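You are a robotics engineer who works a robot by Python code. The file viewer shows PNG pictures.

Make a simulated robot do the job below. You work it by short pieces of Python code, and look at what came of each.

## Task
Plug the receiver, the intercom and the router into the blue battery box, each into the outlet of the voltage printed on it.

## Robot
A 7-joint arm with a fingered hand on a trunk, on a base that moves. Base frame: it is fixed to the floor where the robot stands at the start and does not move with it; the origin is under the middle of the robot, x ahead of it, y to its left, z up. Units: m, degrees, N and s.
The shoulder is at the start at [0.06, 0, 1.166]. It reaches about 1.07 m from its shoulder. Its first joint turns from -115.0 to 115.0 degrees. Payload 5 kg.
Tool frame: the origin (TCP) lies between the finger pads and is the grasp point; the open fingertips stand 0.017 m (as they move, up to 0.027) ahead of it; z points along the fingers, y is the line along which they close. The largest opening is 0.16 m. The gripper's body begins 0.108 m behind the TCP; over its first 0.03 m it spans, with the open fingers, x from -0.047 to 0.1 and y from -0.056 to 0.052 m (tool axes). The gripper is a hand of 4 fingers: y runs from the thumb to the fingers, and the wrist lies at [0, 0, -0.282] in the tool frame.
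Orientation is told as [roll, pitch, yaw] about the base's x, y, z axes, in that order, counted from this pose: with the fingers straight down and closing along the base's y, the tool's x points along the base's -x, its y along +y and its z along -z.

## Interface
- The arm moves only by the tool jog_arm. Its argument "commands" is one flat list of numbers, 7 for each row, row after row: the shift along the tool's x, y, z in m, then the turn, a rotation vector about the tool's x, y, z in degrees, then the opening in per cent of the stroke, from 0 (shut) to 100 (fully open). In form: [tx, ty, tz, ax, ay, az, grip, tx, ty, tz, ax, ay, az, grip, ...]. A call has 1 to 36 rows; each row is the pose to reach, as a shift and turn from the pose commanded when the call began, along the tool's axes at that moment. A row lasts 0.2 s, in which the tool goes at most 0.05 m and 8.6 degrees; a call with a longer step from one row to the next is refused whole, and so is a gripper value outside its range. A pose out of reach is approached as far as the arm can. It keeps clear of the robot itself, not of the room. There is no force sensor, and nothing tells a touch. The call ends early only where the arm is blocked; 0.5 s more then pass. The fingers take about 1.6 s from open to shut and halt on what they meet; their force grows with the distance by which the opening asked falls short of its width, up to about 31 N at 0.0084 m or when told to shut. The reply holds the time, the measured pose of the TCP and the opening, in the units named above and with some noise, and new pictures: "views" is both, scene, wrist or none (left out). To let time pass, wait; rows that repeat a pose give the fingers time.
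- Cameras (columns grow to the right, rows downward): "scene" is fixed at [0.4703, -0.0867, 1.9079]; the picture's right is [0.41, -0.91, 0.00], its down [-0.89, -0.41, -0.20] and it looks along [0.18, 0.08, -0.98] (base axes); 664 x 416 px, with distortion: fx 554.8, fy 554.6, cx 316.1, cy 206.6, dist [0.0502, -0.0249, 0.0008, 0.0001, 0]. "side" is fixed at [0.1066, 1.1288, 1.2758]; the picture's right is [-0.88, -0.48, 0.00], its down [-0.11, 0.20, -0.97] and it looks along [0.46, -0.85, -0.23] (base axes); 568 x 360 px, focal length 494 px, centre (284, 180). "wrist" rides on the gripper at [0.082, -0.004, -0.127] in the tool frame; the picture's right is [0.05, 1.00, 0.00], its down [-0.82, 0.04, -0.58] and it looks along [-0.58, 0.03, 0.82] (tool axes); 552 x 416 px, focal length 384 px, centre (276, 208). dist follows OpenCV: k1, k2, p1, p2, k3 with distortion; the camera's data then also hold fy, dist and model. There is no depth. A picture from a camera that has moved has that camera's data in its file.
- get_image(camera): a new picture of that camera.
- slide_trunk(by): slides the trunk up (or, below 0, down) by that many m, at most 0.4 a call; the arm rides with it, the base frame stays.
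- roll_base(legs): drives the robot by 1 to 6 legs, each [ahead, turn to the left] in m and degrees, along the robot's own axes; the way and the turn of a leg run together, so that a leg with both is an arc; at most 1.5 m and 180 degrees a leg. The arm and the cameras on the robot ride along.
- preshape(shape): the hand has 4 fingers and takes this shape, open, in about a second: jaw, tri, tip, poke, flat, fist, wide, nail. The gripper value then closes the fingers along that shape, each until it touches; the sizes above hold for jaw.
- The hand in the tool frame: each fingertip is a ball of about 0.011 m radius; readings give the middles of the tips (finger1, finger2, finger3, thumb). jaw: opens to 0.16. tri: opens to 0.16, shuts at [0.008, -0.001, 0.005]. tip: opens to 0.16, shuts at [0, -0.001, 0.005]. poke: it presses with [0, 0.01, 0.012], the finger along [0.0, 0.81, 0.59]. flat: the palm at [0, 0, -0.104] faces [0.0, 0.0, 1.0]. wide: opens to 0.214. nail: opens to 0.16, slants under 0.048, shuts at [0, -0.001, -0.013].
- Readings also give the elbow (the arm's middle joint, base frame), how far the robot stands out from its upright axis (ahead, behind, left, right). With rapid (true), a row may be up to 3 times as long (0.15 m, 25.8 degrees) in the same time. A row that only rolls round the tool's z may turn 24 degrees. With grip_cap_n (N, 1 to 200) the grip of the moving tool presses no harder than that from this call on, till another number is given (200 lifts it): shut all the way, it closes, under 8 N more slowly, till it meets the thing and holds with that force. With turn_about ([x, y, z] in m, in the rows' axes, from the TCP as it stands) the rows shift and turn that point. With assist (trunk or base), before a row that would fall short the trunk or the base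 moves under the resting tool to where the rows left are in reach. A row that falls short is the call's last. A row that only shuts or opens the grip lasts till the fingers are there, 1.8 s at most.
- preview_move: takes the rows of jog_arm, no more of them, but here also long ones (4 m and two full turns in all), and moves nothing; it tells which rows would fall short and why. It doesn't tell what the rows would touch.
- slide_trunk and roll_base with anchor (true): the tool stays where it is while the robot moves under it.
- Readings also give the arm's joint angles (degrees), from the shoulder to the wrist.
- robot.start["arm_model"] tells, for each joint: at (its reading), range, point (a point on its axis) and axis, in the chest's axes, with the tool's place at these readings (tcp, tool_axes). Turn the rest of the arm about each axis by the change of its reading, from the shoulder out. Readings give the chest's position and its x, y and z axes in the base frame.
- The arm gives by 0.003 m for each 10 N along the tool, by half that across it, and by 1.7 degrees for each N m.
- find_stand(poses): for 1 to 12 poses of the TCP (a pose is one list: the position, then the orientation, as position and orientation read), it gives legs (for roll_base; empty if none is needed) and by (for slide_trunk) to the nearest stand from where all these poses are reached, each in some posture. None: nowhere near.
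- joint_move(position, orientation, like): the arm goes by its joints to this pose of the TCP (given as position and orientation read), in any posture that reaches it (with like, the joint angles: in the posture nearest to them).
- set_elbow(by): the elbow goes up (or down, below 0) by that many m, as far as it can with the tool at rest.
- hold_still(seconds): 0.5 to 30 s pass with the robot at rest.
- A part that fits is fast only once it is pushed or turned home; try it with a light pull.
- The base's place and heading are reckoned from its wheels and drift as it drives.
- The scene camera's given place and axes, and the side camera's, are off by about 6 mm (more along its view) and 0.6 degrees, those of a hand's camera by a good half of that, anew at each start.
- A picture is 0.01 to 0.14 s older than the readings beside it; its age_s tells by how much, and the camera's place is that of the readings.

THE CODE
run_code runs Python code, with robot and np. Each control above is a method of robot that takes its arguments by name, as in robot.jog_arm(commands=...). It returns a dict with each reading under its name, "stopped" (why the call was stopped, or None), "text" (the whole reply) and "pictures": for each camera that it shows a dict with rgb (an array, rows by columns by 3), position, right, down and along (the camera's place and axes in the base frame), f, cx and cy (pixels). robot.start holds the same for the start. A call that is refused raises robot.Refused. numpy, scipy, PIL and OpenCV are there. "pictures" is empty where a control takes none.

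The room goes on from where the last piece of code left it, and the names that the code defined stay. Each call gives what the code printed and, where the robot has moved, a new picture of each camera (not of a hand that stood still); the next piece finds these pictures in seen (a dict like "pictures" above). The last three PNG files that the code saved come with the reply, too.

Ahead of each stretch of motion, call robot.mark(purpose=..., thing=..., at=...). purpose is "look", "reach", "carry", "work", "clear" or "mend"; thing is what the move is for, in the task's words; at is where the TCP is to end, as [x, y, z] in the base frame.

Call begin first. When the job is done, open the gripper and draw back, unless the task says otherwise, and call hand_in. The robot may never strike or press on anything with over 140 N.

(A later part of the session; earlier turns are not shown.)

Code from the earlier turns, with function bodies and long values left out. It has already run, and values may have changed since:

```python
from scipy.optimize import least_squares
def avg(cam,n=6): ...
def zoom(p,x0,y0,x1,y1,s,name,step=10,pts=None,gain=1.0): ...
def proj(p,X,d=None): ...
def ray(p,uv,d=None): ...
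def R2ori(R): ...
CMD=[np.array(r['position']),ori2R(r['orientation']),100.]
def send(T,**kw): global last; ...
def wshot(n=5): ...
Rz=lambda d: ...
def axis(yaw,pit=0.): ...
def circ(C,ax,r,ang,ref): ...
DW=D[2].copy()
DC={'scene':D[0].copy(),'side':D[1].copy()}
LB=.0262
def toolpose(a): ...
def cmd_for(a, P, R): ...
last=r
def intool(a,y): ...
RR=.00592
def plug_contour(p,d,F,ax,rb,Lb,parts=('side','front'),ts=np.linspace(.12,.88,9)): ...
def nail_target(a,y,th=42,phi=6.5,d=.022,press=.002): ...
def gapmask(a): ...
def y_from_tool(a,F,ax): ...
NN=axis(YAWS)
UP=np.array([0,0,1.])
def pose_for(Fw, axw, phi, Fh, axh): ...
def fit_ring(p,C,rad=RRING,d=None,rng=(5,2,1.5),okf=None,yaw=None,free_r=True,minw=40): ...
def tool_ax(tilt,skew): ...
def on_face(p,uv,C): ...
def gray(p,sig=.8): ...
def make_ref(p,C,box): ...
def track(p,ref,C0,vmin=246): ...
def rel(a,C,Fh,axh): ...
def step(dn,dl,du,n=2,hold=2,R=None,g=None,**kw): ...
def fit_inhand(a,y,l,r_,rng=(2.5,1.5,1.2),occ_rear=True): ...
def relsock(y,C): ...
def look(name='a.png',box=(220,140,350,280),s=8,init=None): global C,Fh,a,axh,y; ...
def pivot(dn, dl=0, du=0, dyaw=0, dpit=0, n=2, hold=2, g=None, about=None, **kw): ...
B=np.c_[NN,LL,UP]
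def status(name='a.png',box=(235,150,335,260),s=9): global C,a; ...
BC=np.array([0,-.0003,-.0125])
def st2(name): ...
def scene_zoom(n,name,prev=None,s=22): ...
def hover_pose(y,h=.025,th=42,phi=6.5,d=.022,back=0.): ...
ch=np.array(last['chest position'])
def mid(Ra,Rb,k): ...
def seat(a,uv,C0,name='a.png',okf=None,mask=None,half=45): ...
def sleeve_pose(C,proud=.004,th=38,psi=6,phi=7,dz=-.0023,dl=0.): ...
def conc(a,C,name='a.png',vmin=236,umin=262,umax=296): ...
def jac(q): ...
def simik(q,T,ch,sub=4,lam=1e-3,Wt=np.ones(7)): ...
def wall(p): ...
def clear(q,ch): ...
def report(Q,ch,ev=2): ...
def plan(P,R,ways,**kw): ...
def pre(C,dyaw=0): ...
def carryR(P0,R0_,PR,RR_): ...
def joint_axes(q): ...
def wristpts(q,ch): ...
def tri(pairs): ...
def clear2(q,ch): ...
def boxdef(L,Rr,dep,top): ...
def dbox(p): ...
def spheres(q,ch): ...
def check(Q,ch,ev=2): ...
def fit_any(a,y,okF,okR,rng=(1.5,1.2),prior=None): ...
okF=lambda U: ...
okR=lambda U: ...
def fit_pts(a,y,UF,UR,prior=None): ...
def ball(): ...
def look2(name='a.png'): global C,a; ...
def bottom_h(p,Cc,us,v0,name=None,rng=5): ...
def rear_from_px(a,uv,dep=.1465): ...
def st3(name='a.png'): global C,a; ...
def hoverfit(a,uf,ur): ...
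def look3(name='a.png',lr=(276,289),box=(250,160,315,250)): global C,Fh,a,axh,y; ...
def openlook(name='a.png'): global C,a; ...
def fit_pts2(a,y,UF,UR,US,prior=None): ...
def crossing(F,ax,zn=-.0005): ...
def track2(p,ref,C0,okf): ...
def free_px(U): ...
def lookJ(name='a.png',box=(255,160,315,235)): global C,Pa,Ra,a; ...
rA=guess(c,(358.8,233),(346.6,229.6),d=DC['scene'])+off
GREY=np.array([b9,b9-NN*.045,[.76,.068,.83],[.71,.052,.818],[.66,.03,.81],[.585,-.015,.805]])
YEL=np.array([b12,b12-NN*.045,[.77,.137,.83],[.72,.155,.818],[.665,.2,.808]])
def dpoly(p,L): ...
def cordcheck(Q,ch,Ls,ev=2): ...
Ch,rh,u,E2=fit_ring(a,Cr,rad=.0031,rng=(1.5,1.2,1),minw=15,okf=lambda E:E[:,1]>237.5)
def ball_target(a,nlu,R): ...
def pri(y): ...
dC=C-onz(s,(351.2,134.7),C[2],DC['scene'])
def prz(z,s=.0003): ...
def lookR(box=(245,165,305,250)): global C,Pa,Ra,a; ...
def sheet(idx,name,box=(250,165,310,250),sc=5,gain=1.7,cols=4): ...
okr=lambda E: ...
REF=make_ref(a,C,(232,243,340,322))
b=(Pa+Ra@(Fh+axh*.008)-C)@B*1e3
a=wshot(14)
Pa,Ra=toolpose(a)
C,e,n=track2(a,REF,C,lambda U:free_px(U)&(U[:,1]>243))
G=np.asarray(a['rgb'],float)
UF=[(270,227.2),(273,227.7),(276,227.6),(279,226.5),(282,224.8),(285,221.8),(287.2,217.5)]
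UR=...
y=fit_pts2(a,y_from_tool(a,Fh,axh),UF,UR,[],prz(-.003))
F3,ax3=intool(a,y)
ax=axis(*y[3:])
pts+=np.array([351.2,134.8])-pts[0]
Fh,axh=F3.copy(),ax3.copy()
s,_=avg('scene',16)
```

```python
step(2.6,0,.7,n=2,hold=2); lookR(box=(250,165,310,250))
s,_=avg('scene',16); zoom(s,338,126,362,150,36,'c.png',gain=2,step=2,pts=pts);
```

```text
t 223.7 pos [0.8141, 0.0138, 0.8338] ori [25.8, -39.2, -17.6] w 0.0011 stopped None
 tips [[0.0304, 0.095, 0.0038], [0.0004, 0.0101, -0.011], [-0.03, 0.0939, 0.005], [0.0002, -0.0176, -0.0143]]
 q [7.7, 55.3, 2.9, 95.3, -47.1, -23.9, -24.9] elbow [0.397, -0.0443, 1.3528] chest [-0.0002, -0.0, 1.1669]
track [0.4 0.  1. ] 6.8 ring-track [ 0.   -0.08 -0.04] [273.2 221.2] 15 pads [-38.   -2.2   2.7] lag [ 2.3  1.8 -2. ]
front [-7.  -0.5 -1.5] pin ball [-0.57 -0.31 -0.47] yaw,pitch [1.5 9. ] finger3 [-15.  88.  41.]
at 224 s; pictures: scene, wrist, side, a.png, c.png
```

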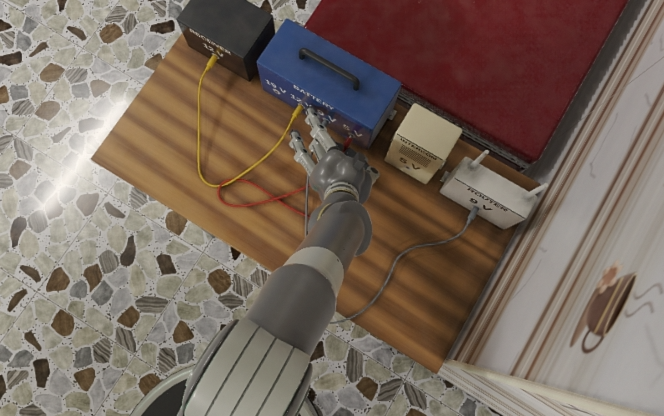

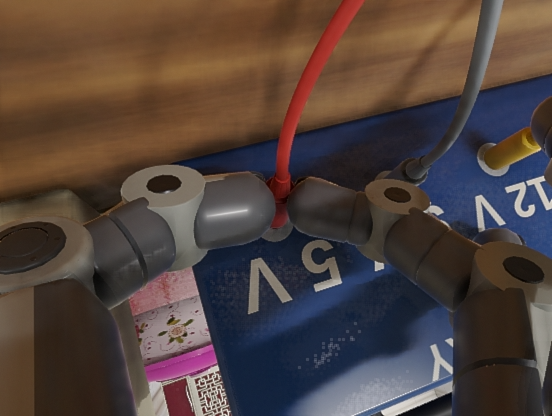

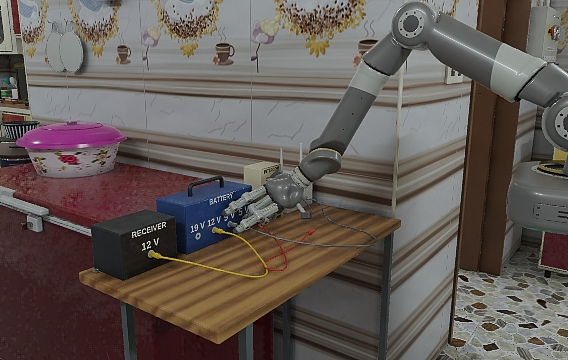

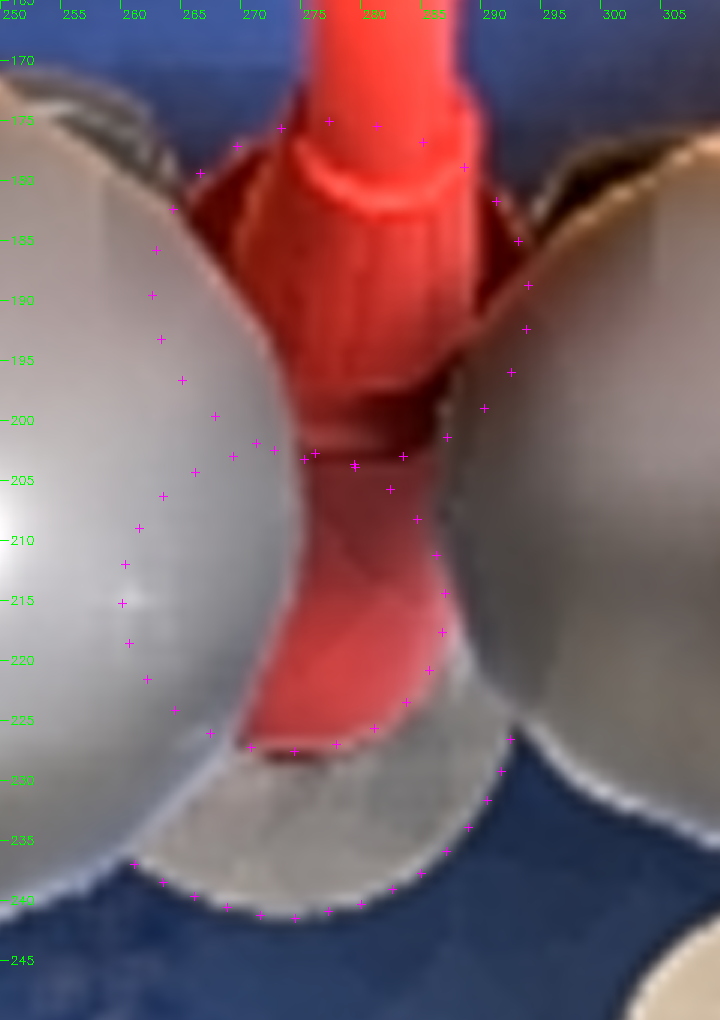

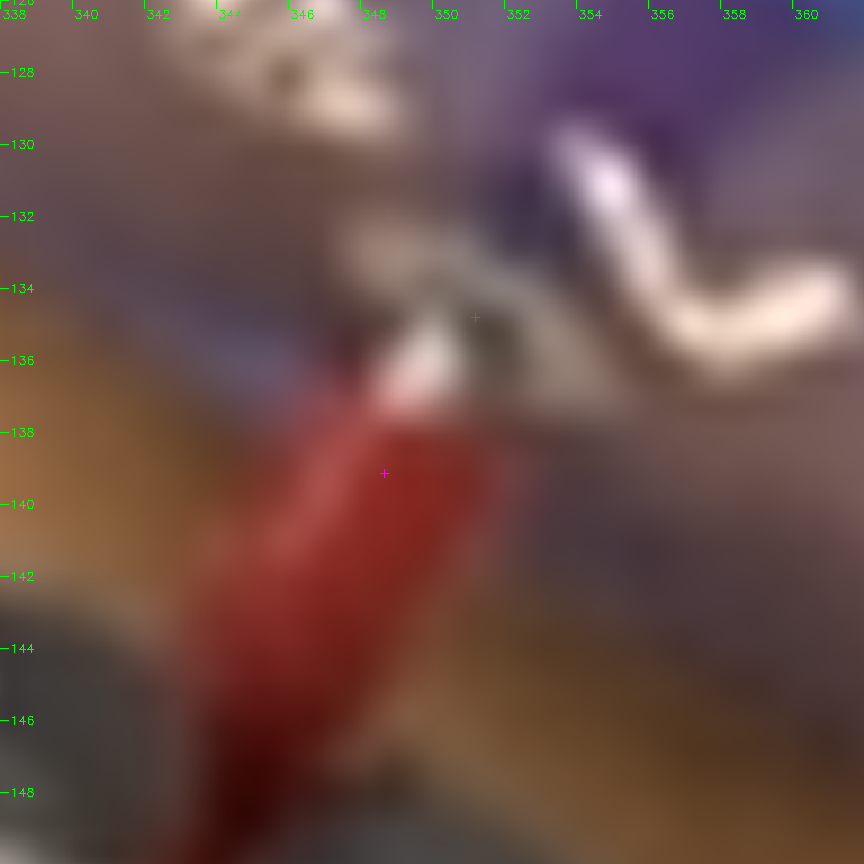

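```python
y=y_from_tool(a,Fh+np.array([0,.0003,0]),axh); dc=(Fh[2]+.0005)/axh[2]; pv=Fh-axh*dc+np.array([0,.0003,0]); Lb=dc+.0067
ax56=tool_ax(55,6); F56=pv+ax56*dc
Pw,Rw=pose_for(C-NN*.007,NN,20,F56,ax56); print(R2ori(Rw),'pads',((Pw+Rw@BC-C)@B*1e3).round(1),'finger3',((Pw+Rw@a['tips'][2]-C)@B*1e3).round(1))
v0=axis(*y[3:]); b0=(y[:3]+v0*.0067-C)@B*1e3; print(b0)
T=[]
for k,kk,dn in ((0,.12,-1.0),(.08,.4,-1.3),(.2,.7,-1.3),(.35,.92,-1.1),(.52,1,-1),(.7,1,-1),(.88,1,-1),(1,1,-1),(1,1,-1),(1,1,-1)):
    v=v0*(1-kk)+NN*kk; v/=np.linalg.norm(v); R=mid(Ra,Rw,k)
    b=np.array([b0[0]+dn,b0[1]*(1-kk),b0[2]*(1-kk)])
    pw=C+B@b*1e-3-v*Lb
    T.append((*cmd_for(a,pw-R@pv,R),0))
print([((t[0]-CMD[0])@B*1e3).round(1) for t in T]); Q=simik(last['joint angles'],T,ch,sub=2); check(Q,ch,3); cordcheck(Q,ch,[GREY,YEL],3)
send(T[:4]+[T[3]]*2); Trest=T[4:]
def lookP(box=(250,165,310,245)):
    global a,C,Pa,Ra,s
    a=wshot(10); Pa,Ra=toolpose(a); C,e,n=track2(a,REF,C,lambda U:free_px(U)&(U[:,1]>238))
    print('track',((C-Ch)@B*1e3).round(1),round(e,1),proj(a,C,DW).round(1),'pivot',((Pa+Ra@pv-C)@B*1e3).round(1),'pads',((Pa+Ra@BC-C)@B*1e3).round(1),'finger3',((Pa+Ra@a['tips'][2]-C)@B*1e3).round(1),'lag',((CMD[0]-Pa)@B*1e3).round(1))
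    AN=np.radians(np.arange(0,360,15.)); n0=(Pa+Ra@pv-C)@NN+dc
    zoom(a,*box,12,'a.png',gain=1.9,step=5,pts=np.vstack([proj(a,circ(C+NN*n0,NN,RR,AN,UP),DW),proj(a,circ(C+NN*(n0-LB),NN,RR,AN,UP),DW)]))
    s,_=avg('scene',12); zoom(s,332,126,362,156,28,'c.png',gain=2,step=2,pts=pts)
lookP()
```

```text
[ 33.717  -52.2095 -28.9741] pads [-39.8  -0.6   4.7] finger3 [-18.3  85.6  51.5]
[-0.41   -0.0237 -0.3354]
[array([-1.1,  0.1,  0.6]), array([-1.5,  0.3,  1.8]), array([-1.5,  0.6,  3.2]), array([-1.2,  0.8,  4.2]), array([-1. ,  0.9,  4.5]), array([-0.9,  0.9,  4.5]), array([-0.8,  1. ,  4.4]), array([-0.7,  1. ,  4.4]), array([-0.7,  1. ,  4.4]), array([-0.7,  1. ,  4.4])]
0 [  7.  55.   3.  95. -47. -24. -25.] box 0.009 f3c bat wall 0.222 elb table 0.021 thumb2
3 [  3.  56.  -3.  98. -30. -33. -33.] box 0.011 f3c bat wall 0.224 wr2 table 0.023 thumb2
6 [ -1.  58.  -6. 102. -11. -46. -40.] box 0.014 f3c bat wall 0.228 wr2 table 0.015 cam
9 [ -1.  58.  -6. 102.  -8. -49. -41.] box 0.014 f3c bat wall 0.230 wr2 table 0.011 cam
0 ['0.039 cam', '0.006 f1c']
3 ['0.028 cam', '0.006 f1c']
6 ['0.007 cam', '0.002 f1c']
9 ['0.002 cam', '0.002 f1c']
t 225.0 pos [0.8152, 0.0165, 0.8388] ori [27.8, -43.8, -21.0] w 0.0008 stopped None
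 tips [[0.0304, 0.095, 0.0038], [-0.0008, 0.0102, -0.0093], [-0.03, 0.0939, 0.005], [0.0002, -0.0176, -0.0143]]
 q [2.8, 55.3, -2.4, 98.5, -30.2, -32.5, -32.6] elbow [0.4011, -0.019, 1.3508] chest [0.0002, -0.0003, 1.167]
track [-0.1  0.5  0.8] 6.0 [[268.2 207.9]] pivot [-27.8   0.7  -0.5] pads [-38.4  -0.5   6. ] finger3 [-15.4  88.1  47.2] lag [ 1.2  0.6 -1.6]
at 225 s; pictures: scene, wrist, side, a.png, c.png
```

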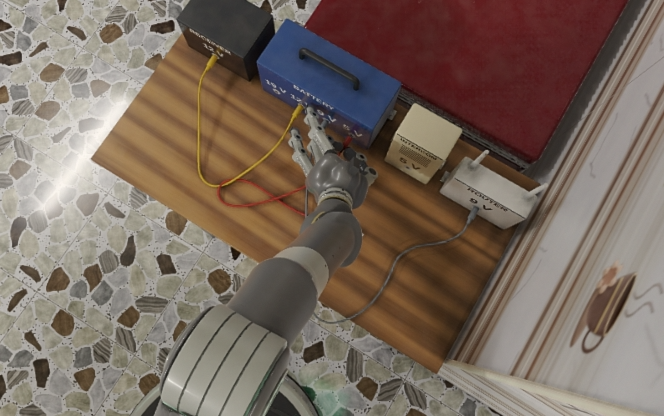

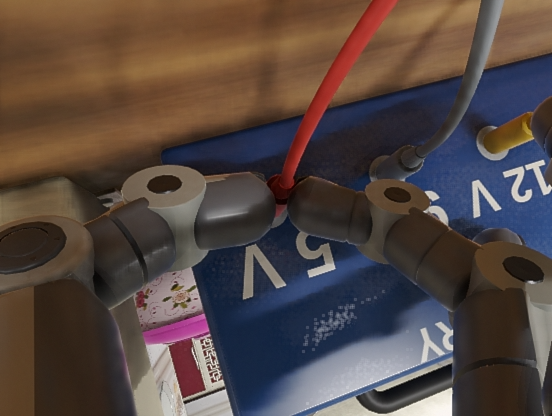

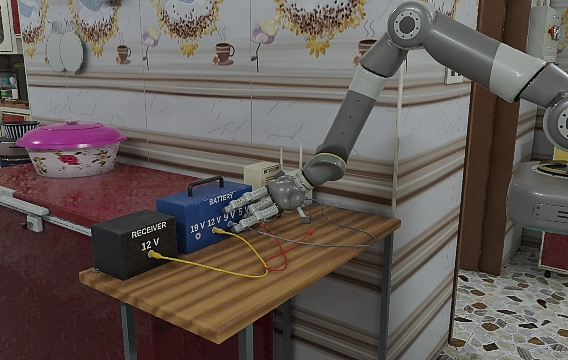

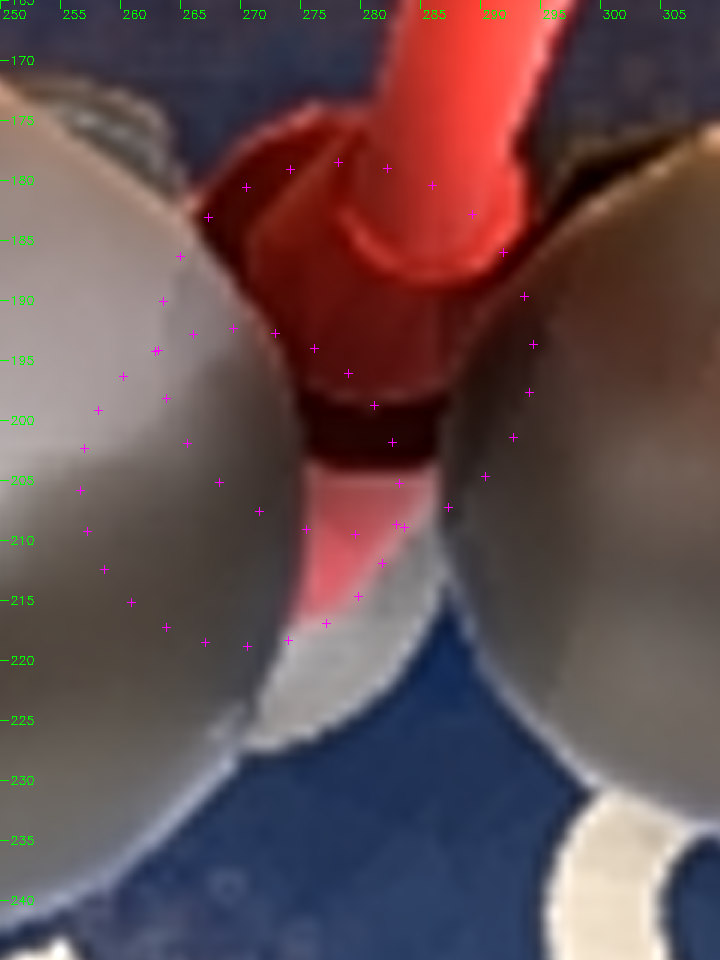

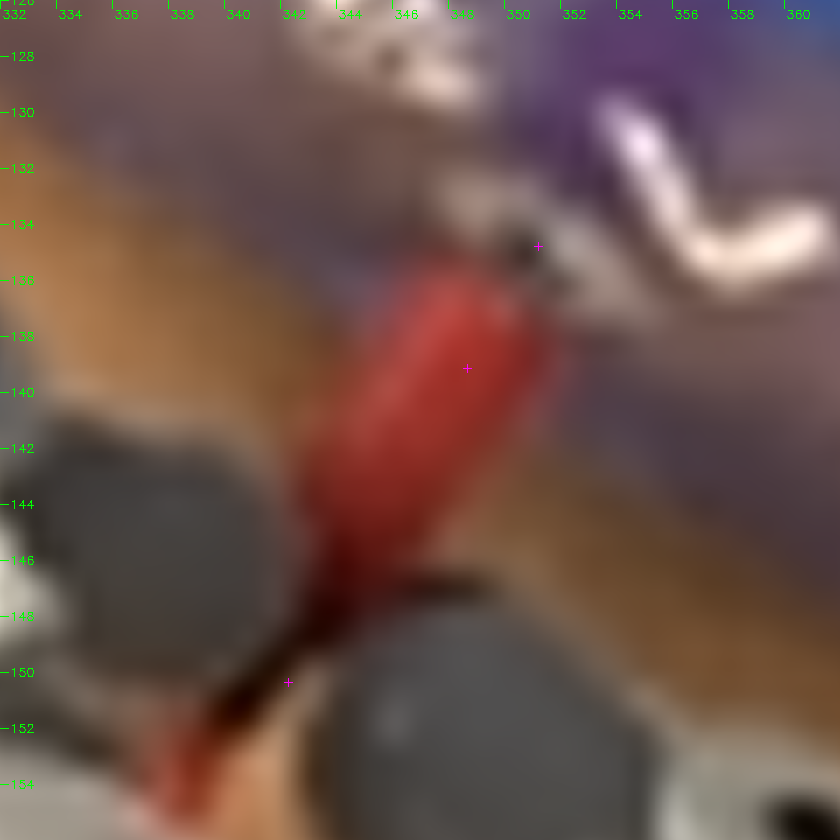

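```python
def rear_on(uv,n):
    c,v=ray(a,uv,DW); return c+v*((C+NN*n-c)@NN)/(v@NN)
Rr=rear_on((280.8,188.8),-.033); print('rear',((Rr-C)@B*1e3).round(1))
axw=C-NN*.0003-Rr; axw/=np.linalg.norm(axw); pv=Ra.T@(Rr+axw*.0046-Pa); print(pv*1e3, ((Pa+Ra@pv-C)@B*1e3).round(1))
p0=(Pa+Ra@pv-C)@B; T=[]
Rw2=Rz(.5)@Rw
for k,kk in ((.2,.5),(.48,.9),(.78,1),(1,1),(1,1),(1,1)):
    R=mid(Ra,Rw2,k); pw=C+B@np.array([p0[0]+.0002*k,p0[1]*(1-kk),p0[2]*(1-kk)])
    T.append((*cmd_for(a,pw-R@pv,R),0))
print([((t[0]-CMD[0])@B*1e3).round(1) for t in T]); Q=simik(last['joint angles'],T,ch,sub=2); check(Q,ch,3)
send(T); lookP()
```

```text
rear [-33.    1.2  -1.6]
[-1.6323 -2.419  -0.2557] [-28.4   1.1  -1.4]
[array([ 0.1, -0.5,  0.7]), array([ 0.2, -0.9,  1.2]), array([ 0.3, -1. ,  1.3]), array([ 0.4, -1. ,  1.3]), array([ 0.4, -1. ,  1.3]), array([ 0.4, -1. ,  1.3])]
0 [  2.  56.  -4.  99. -25. -36. -35.] box 0.012 f3c bat wall 0.223 wr2 table 0.023 thumb2
3 [ -1.  58.  -6. 102.  -9. -49. -40.] box 0.015 f3c bat wall 0.226 wr2 table 0.012 cam
5 [ -1.  58.  -6. 102.  -9. -49. -40.] box 0.015 f3c bat wall 0.226 wr2 table 0.012 cam
t 226.7 pos [0.8166, 0.0147, 0.8412] ori [34.0, -52.6, -28.9] w 0.0012 stopped None
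 tips [[0.03, 0.0942, 0.0048], [0.0004, 0.0084, -0.011], [-0.0303, 0.0949, 0.0052], [0.0004, -0.0168, -0.0134]]
 q [-0.8, 57.9, -5.5, 102.4, -8.7, -49.1, -40.5] elbow [0.4095, 0.0021, 1.3386] chest [0.0001, -0.0001, 1.1669]
track [2.5 0.8 0.6] 24.0 [[270.5 190.5]] pivot [-30.3  -1.    1.2] pads [-41.5  -2.1   6.8] finger3 [-20.8  85.1  54.3] lag [ 0.6  1.3 -2.6]
at 227 s; pictures: scene, wrist, side, a.png, c.png
```

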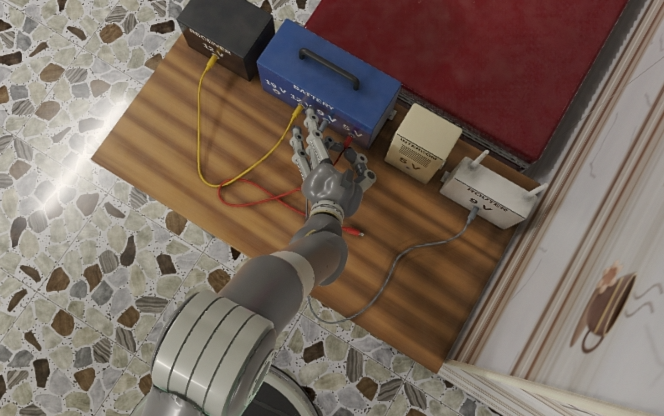

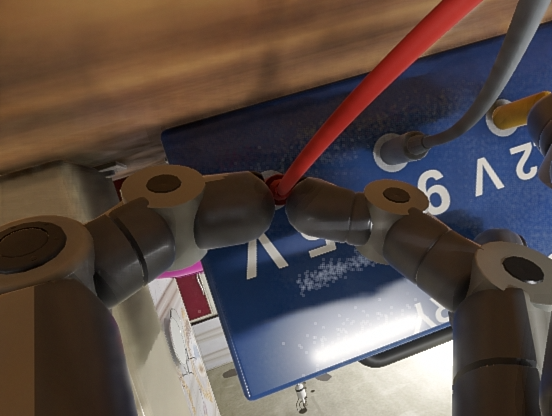

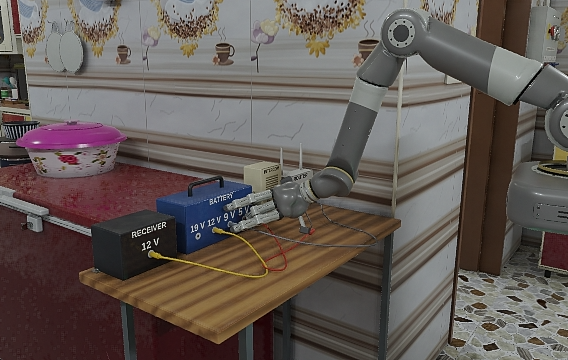

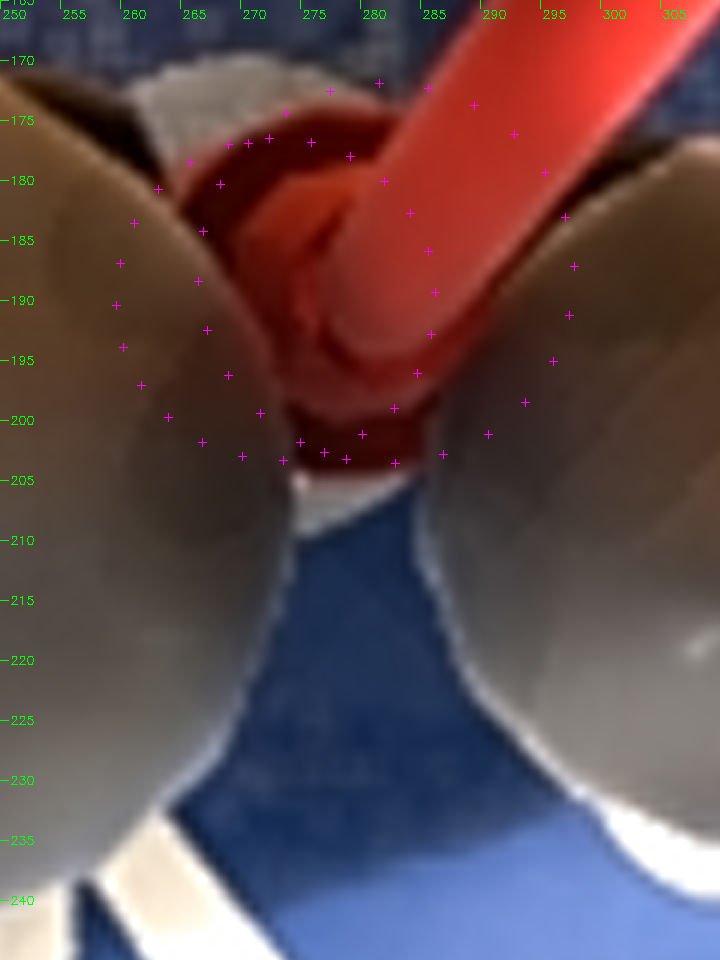

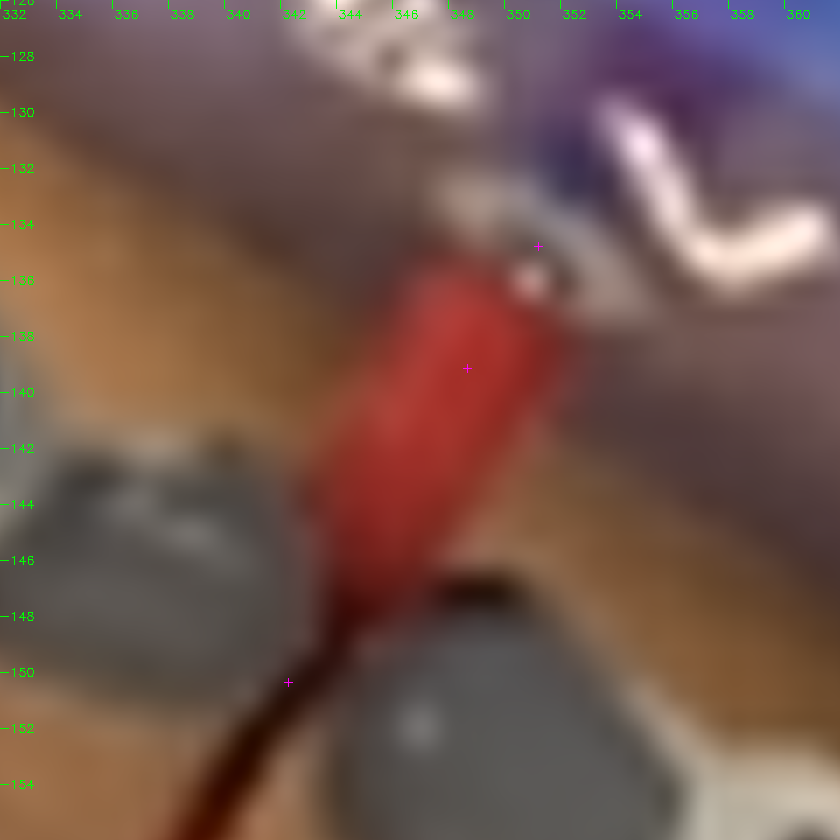

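```python
a=wshot(14); Pa,Ra=toolpose(a)
C0=on_face(a,(269.7,189.7),Ch+NN*.0004)
okq=lambda E:((E[:,1]<174)&(E[:,0]>262)&(E[:,0]<281))|((E[:,1]>205)&(E[:,0]>275)&(E[:,0]<283))
Cr,rr,u,E1=fit_ring(a,C0,rad=.00922,rng=(1.5,1.2),minw=6,okf=okq); print((Cr-Ch)@B*1e3,rr,u,len(E1))
C=Cr.copy()
Ur=np.array([(264.8,182.3),(268,177.8),(272,175),(277,173.5),(282,173.6),(275.5,204.3),(279,204.7),(283,204.4)])
q=least_squares(lambda z:np.linalg.norm(Ur-z[:2],axis=1)-z[2],[280,189,15.5]); print(q.x)
for n in(-.031,-.033): print('rear',((rear_on(q.x[:2],n)-C)@B*1e3).round(1))
print('pads',((Pa+Ra@BC-C)@B*1e3).round(1),'finger3',((Pa+Ra@a['tips'][2]-C)@B*1e3).round(1),'lag',((CMD[0]-Pa)@B*1e3).round(1))
zoom(a,255,160,305,220,14,'a.png',gain=2.2,step=5,pts=E1)
def free_up(U):
    u,v=U.T; return (v<np.interp(u,[165,215,250,262,275,285,330,365,400,440,470],[158,165,168,166,165,160,172,178,176,186,170]))&(v>np.interp(u,[160,560],[140,32]))&~((np.abs(v-np.interp(u,[280,310,350,400,460],[185,150,105,55,0]))<32)&(u>278))&(u<405)
REFU=make_ref(a,C,(170,60,410,185))
print(free_up(proj(a,REFU['X']+C,DW)).sum())
```

```text
[0.4    0.5291 0.3581] 0.009296306743014397 [270.3668 190.0351] 10
[279.0464 189.0466  15.7272]
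rear [-31.   -0.7   0.4]
rear [-33.   -1.    0.3]
pads [-39.4  -1.9   7. ] finger3 [-18.7  85.3  54.5] lag [ 0.6  1.3 -2.6]
9999
at 227 s; pictures: a.png
```

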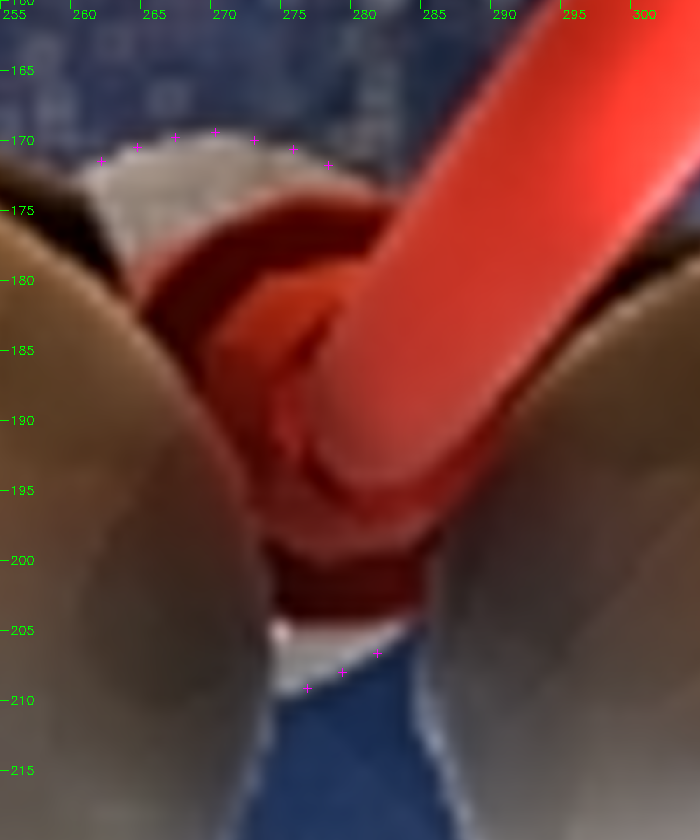

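```python
def lookU(box=(255,160,305,220)):
    global a,C,Pa,Ra,s
    a=wshot(10); Pa,Ra=toolpose(a); Cp=C.copy(); C,e,n=track2(a,REFU,C,free_up)
    print('track',((C-Ch)@B*1e3).round(1),round(e,1),proj(a,C,DW).round(1),'pads',((Pa+Ra@BC-C)@B*1e3).round(1),'finger3',((Pa+Ra@a['tips'][2]-C)@B*1e3).round(1),'lag',((CMD[0]-Pa)@B*1e3).round(1))
    AN=np.radians(np.arange(0,360,15.)); n0=(Pa+Ra@BC-C)@NN+.0063
    zoom(a,*box,14,'a.png',gain=2.2,step=5,pts=np.vstack([proj(a,circ(C,NN,.0092,AN,UP),DW),proj(a,circ(C+NN*n0,NN,RR,AN,UP),DW)]))
    s,_=avg('scene',12); zoom(s,332,126,362,156,28,'c.png',gain=2,step=2,pts=pts)
P0=CMD[0].copy(); R1=CMD[1].copy()
send([(P0+B@np.array(d)*1e-3,R1,0) for d in((.6,.5,-.3),(2,.7,-.4),(3.4,.7,-.4),(4.5,.7,-.4),(4.5,.7,-.4),(4.5,.7,-.4))],grip_cap_n=19)
lookU()
```

```text
t 228.0 pos [0.8177, 0.0132, 0.8399] ori [34.0, -52.4, -28.8] w 0.0011 stopped None
 tips [[0.03, 0.0942, 0.0048], [-0.0004, 0.0102, -0.0113], [-0.0303, 0.0949, 0.0052], [-0.0009, -0.0174, -0.0142]]
 q [-0.8, 58.2, -5.5, 101.9, -8.8, -48.8, -40.4] elbow [0.4091, 0.0023, 1.3376] chest [-0.0005, 0.0003, 1.1656]
track [0.3 0.6 0.8] 2.7 [[270.2 193.3]] pads [-37.6  -1.1   5.7] finger3 [-16.9  86.1  53.2] lag [ 3.5  1.2 -2.1]
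at 228 s; pictures: scene, wrist, side, a.png, c.png
```

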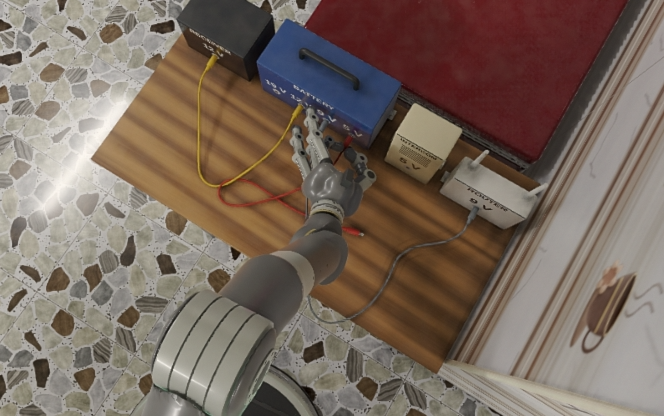

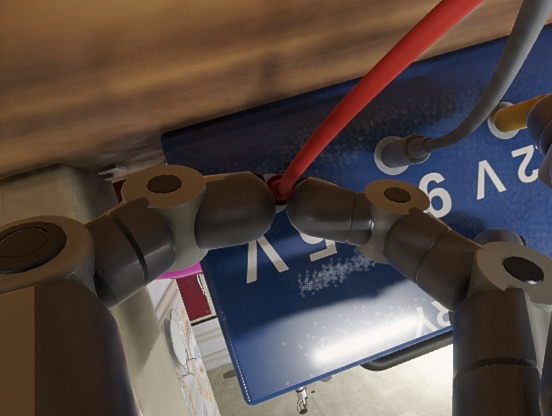

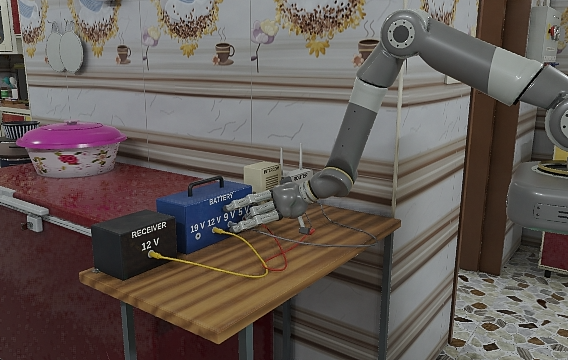

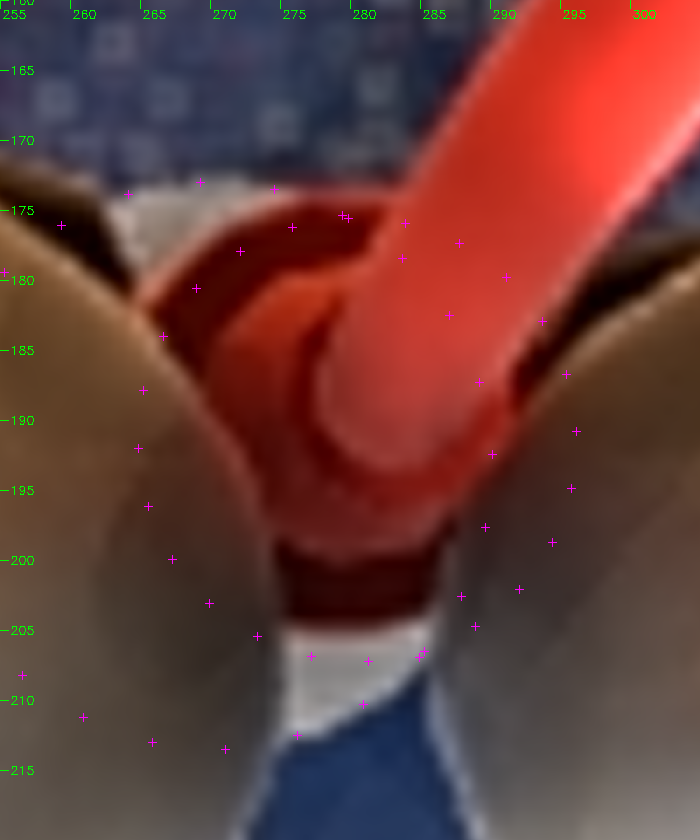

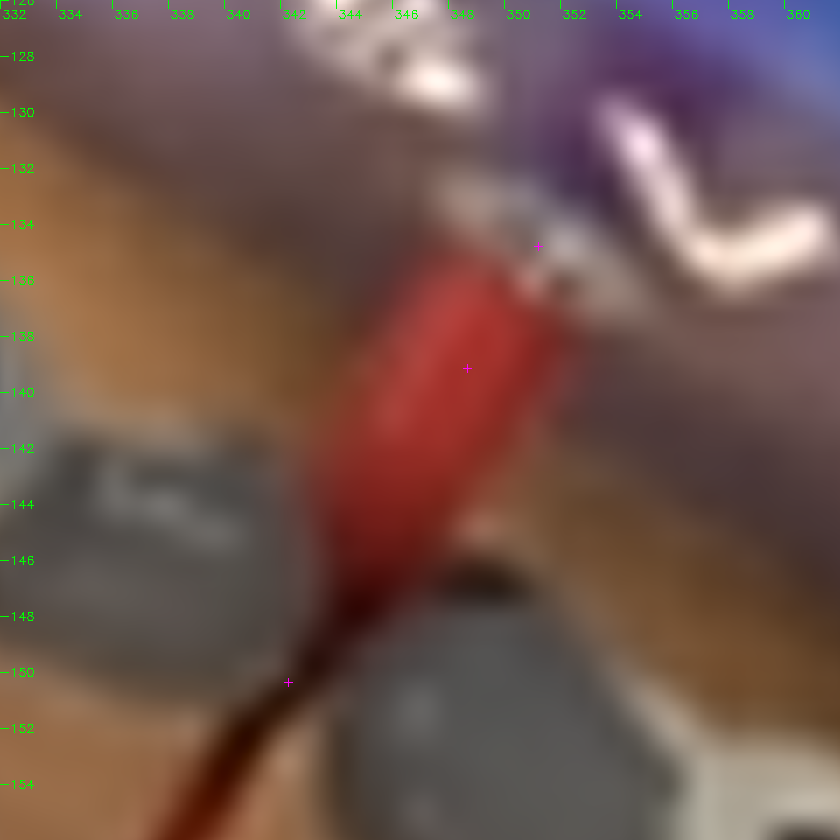

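```python
P0=CMD[0].copy(); R1=CMD[1].copy()
send([(P0+B@np.array(d)*1e-3,R1,0) for d in((.6,0,.6),(2,0,.8),(3.2,0,.8),(4,0,.8),(4,0,.8),(4,0,.8))],grip_cap_n=21)
lookU()
```

```text
t 229.3 pos [0.8212, 0.0135, 0.8401] ori [34.0, -52.4, -28.9] w 0.0008 stopped None
 tips [[0.03, 0.0942, 0.0048], [-0.0004, 0.0102, -0.0113], [-0.0303, 0.0949, 0.0052], [0.0001, -0.0172, -0.0132]]
 q [-0.7, 58.2, -5.5, 101.2, -9.4, -48.0, -40.2] elbow [0.4127, -0.0006, 1.3347] chest [-0.0003, 0.0004, 1.1656]
track [1.7 0.7 1.2] 3.9 [[272.2 190.2]] pads [-33.9  -1.9   6.8] finger3 [-13.   85.3  54.4] lag [ 2.3  1.8 -2.8]
at 229 s; pictures: scene, wrist, side, a.png, c.png
```

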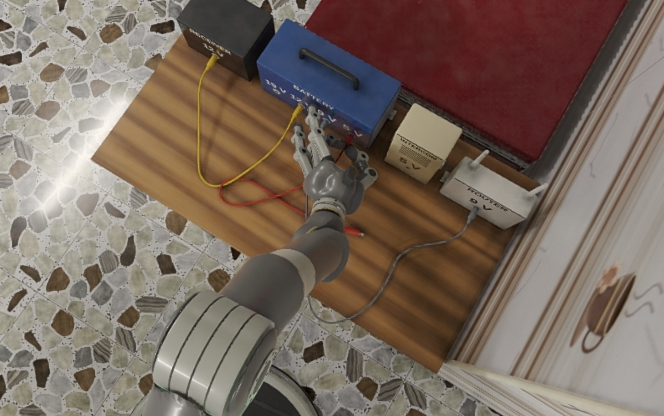

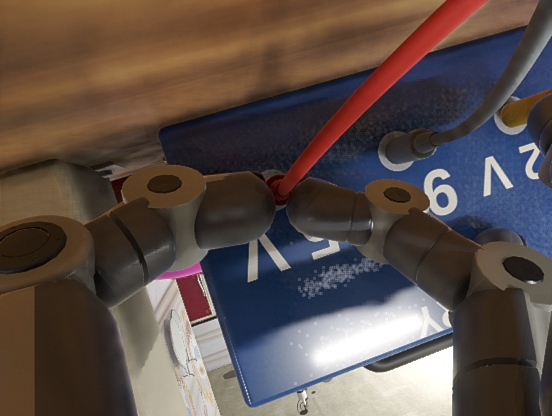

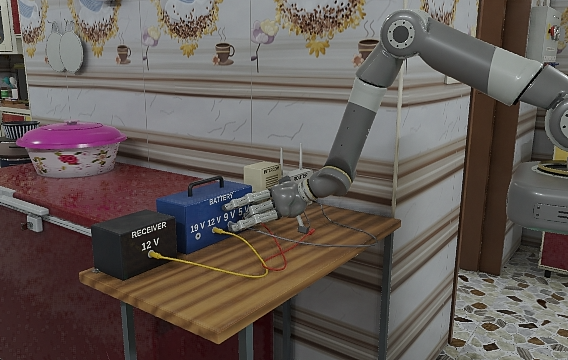

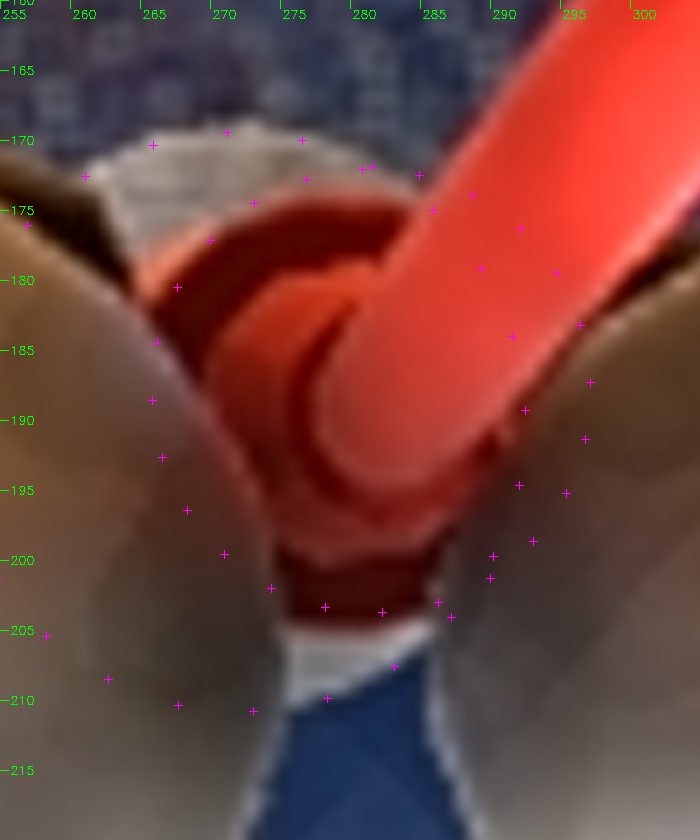

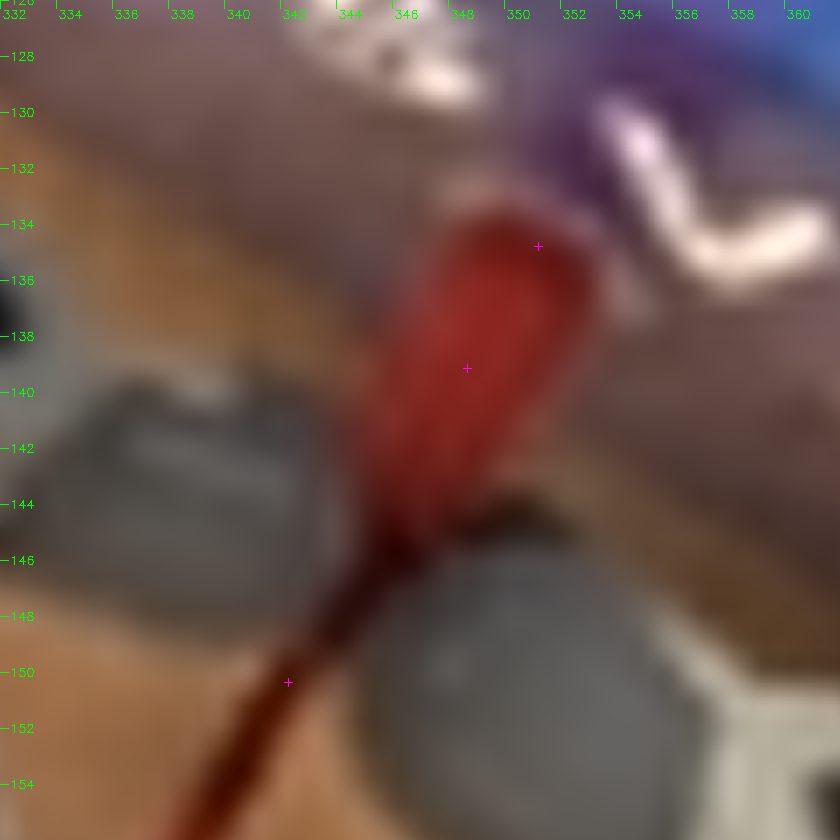

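```python
step(1.3,0,-.3,n=1,hold=2); lookU(); s_home=s
robot.mark(purpose='work',thing="red plug in the battery box 5 V outlet: light pull check",at=[float(v) for v in CMD[0]-NN*.0065])
step(-6.3,0,0,n=2,hold=2); lookU()
zoom(s_home,332,126,362,156,28,'b.png',gain=2,step=2,pts=pts);
```

```text
t 230.0 pos [0.8216, 0.0131, 0.8408] ori [33.9, -52.5, -28.8] w 0.0008 stopped None
 tips [[0.03, 0.0942, 0.0048], [-0.0004, 0.0102, -0.0113], [-0.0303, 0.0949, 0.0052], [0.0001, -0.0172, -0.0132]]
 q [-0.7, 58.4, -5.5, 101.0, -9.4, -48.0, -40.2] elbow [0.4084, -0.0005, 1.3344] chest [-0.0007, 0.0004, 1.1657]
track [ 2.   0.7 -0.7] 3.8 [[272.6 191.1]] pads [-34.5  -2.1   6.4] finger3 [-13.8  85.2  53.8] lag [ 4.   2.1 -0.8]
t 231.3 pos [0.8211, 0.0136, 0.8409] ori [34.2, -52.5, -28.9] w 0.0 stopped None
 tips [[0.03, 0.0942, 0.0048], [0.0002, 0.0092, -0.0108], [-0.0302, 0.0944, 0.0056], [0.0001, -0.0172, -0.0132]]
 q [-0.7, 58.3, -5.5, 101.4, -9.2, -48.5, -40.3] elbow [0.4107, -0.0003, 1.3395] chest [0.0009, -0.0001, 1.1658]
track [ 2.   0.6 -0.3] 3.5 [[271.2 191.2]] pads [-34.8  -1.5   6.4] finger3 [-13.8  85.4  53.6] lag [-2.1  1.6 -1.3]
at 231 s; pictures: scene, wrist, side, a.png, c.png, b.png
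```

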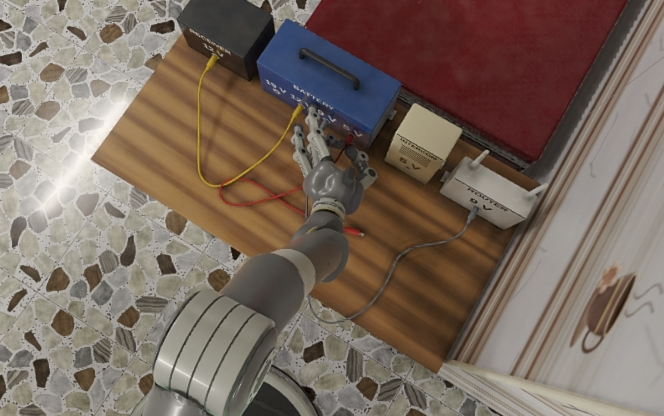

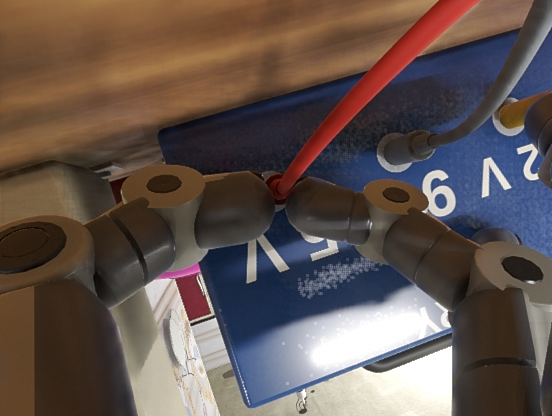

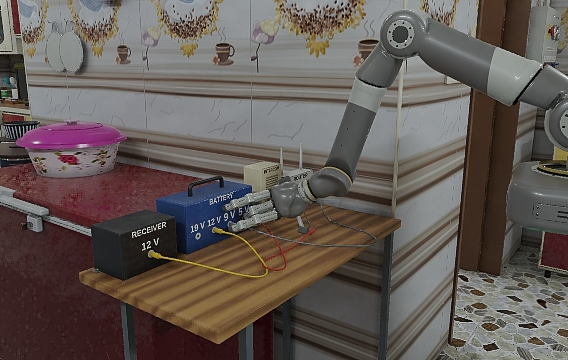

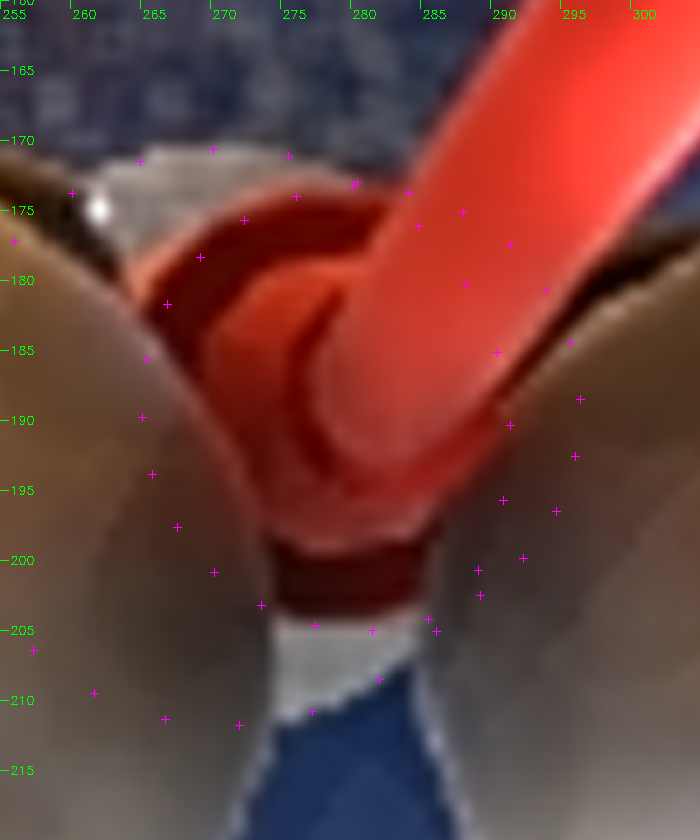

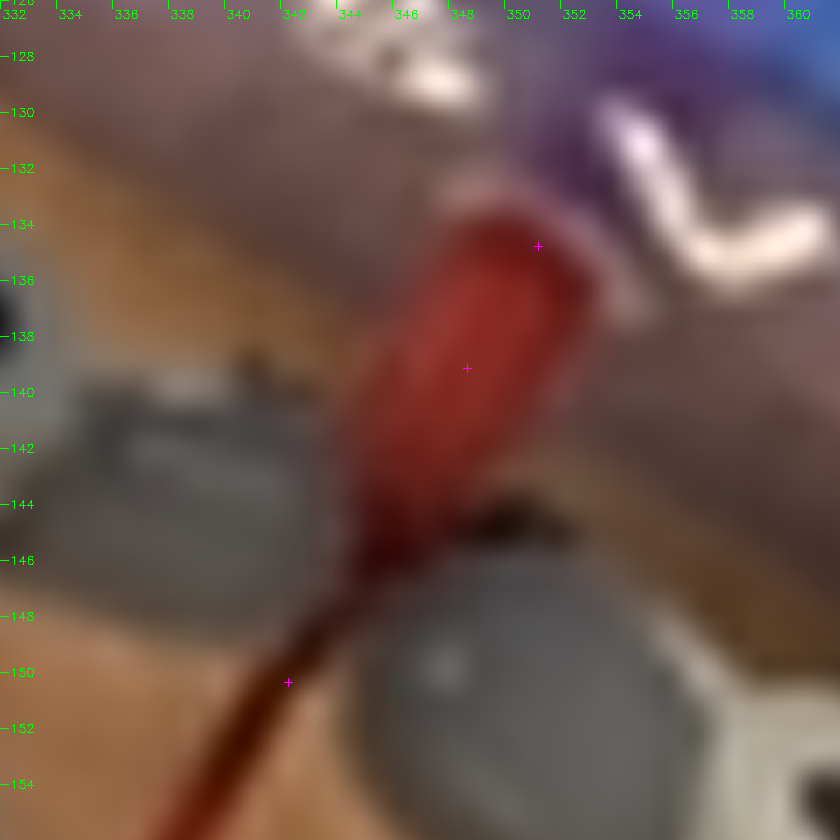

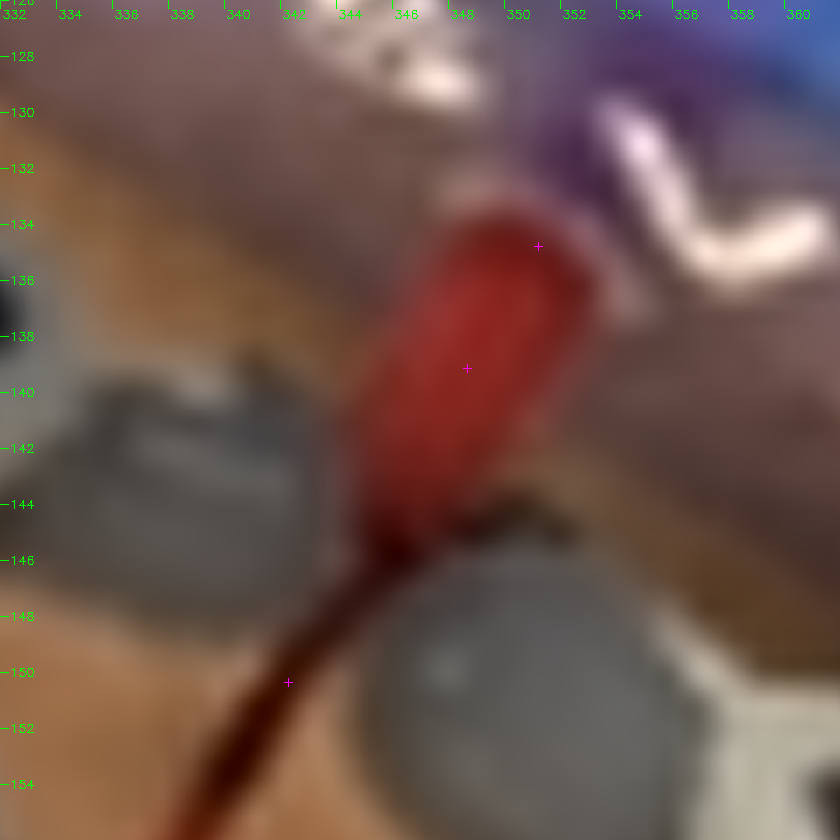

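```python
s,_=avg('scene',16)
zoom(s,335,215,375,250,22,'a.png',gain=1.3,step=5)
zoom(s,195,100,435,300,4,'b.png',gain=1.3,step=20)
print(rA,proj(s,np.array([rA[:3],rA[:3]-axis(rA[3])*LB])-[.001,.003,0],DC['scene']))
```

```text
[  0.6709  -0.0858   0.807  -81.6976   0.    ] [[358.8    233.    ]
 [346.2352 229.4983]]
at 231 s; pictures: a.png, b.png
```

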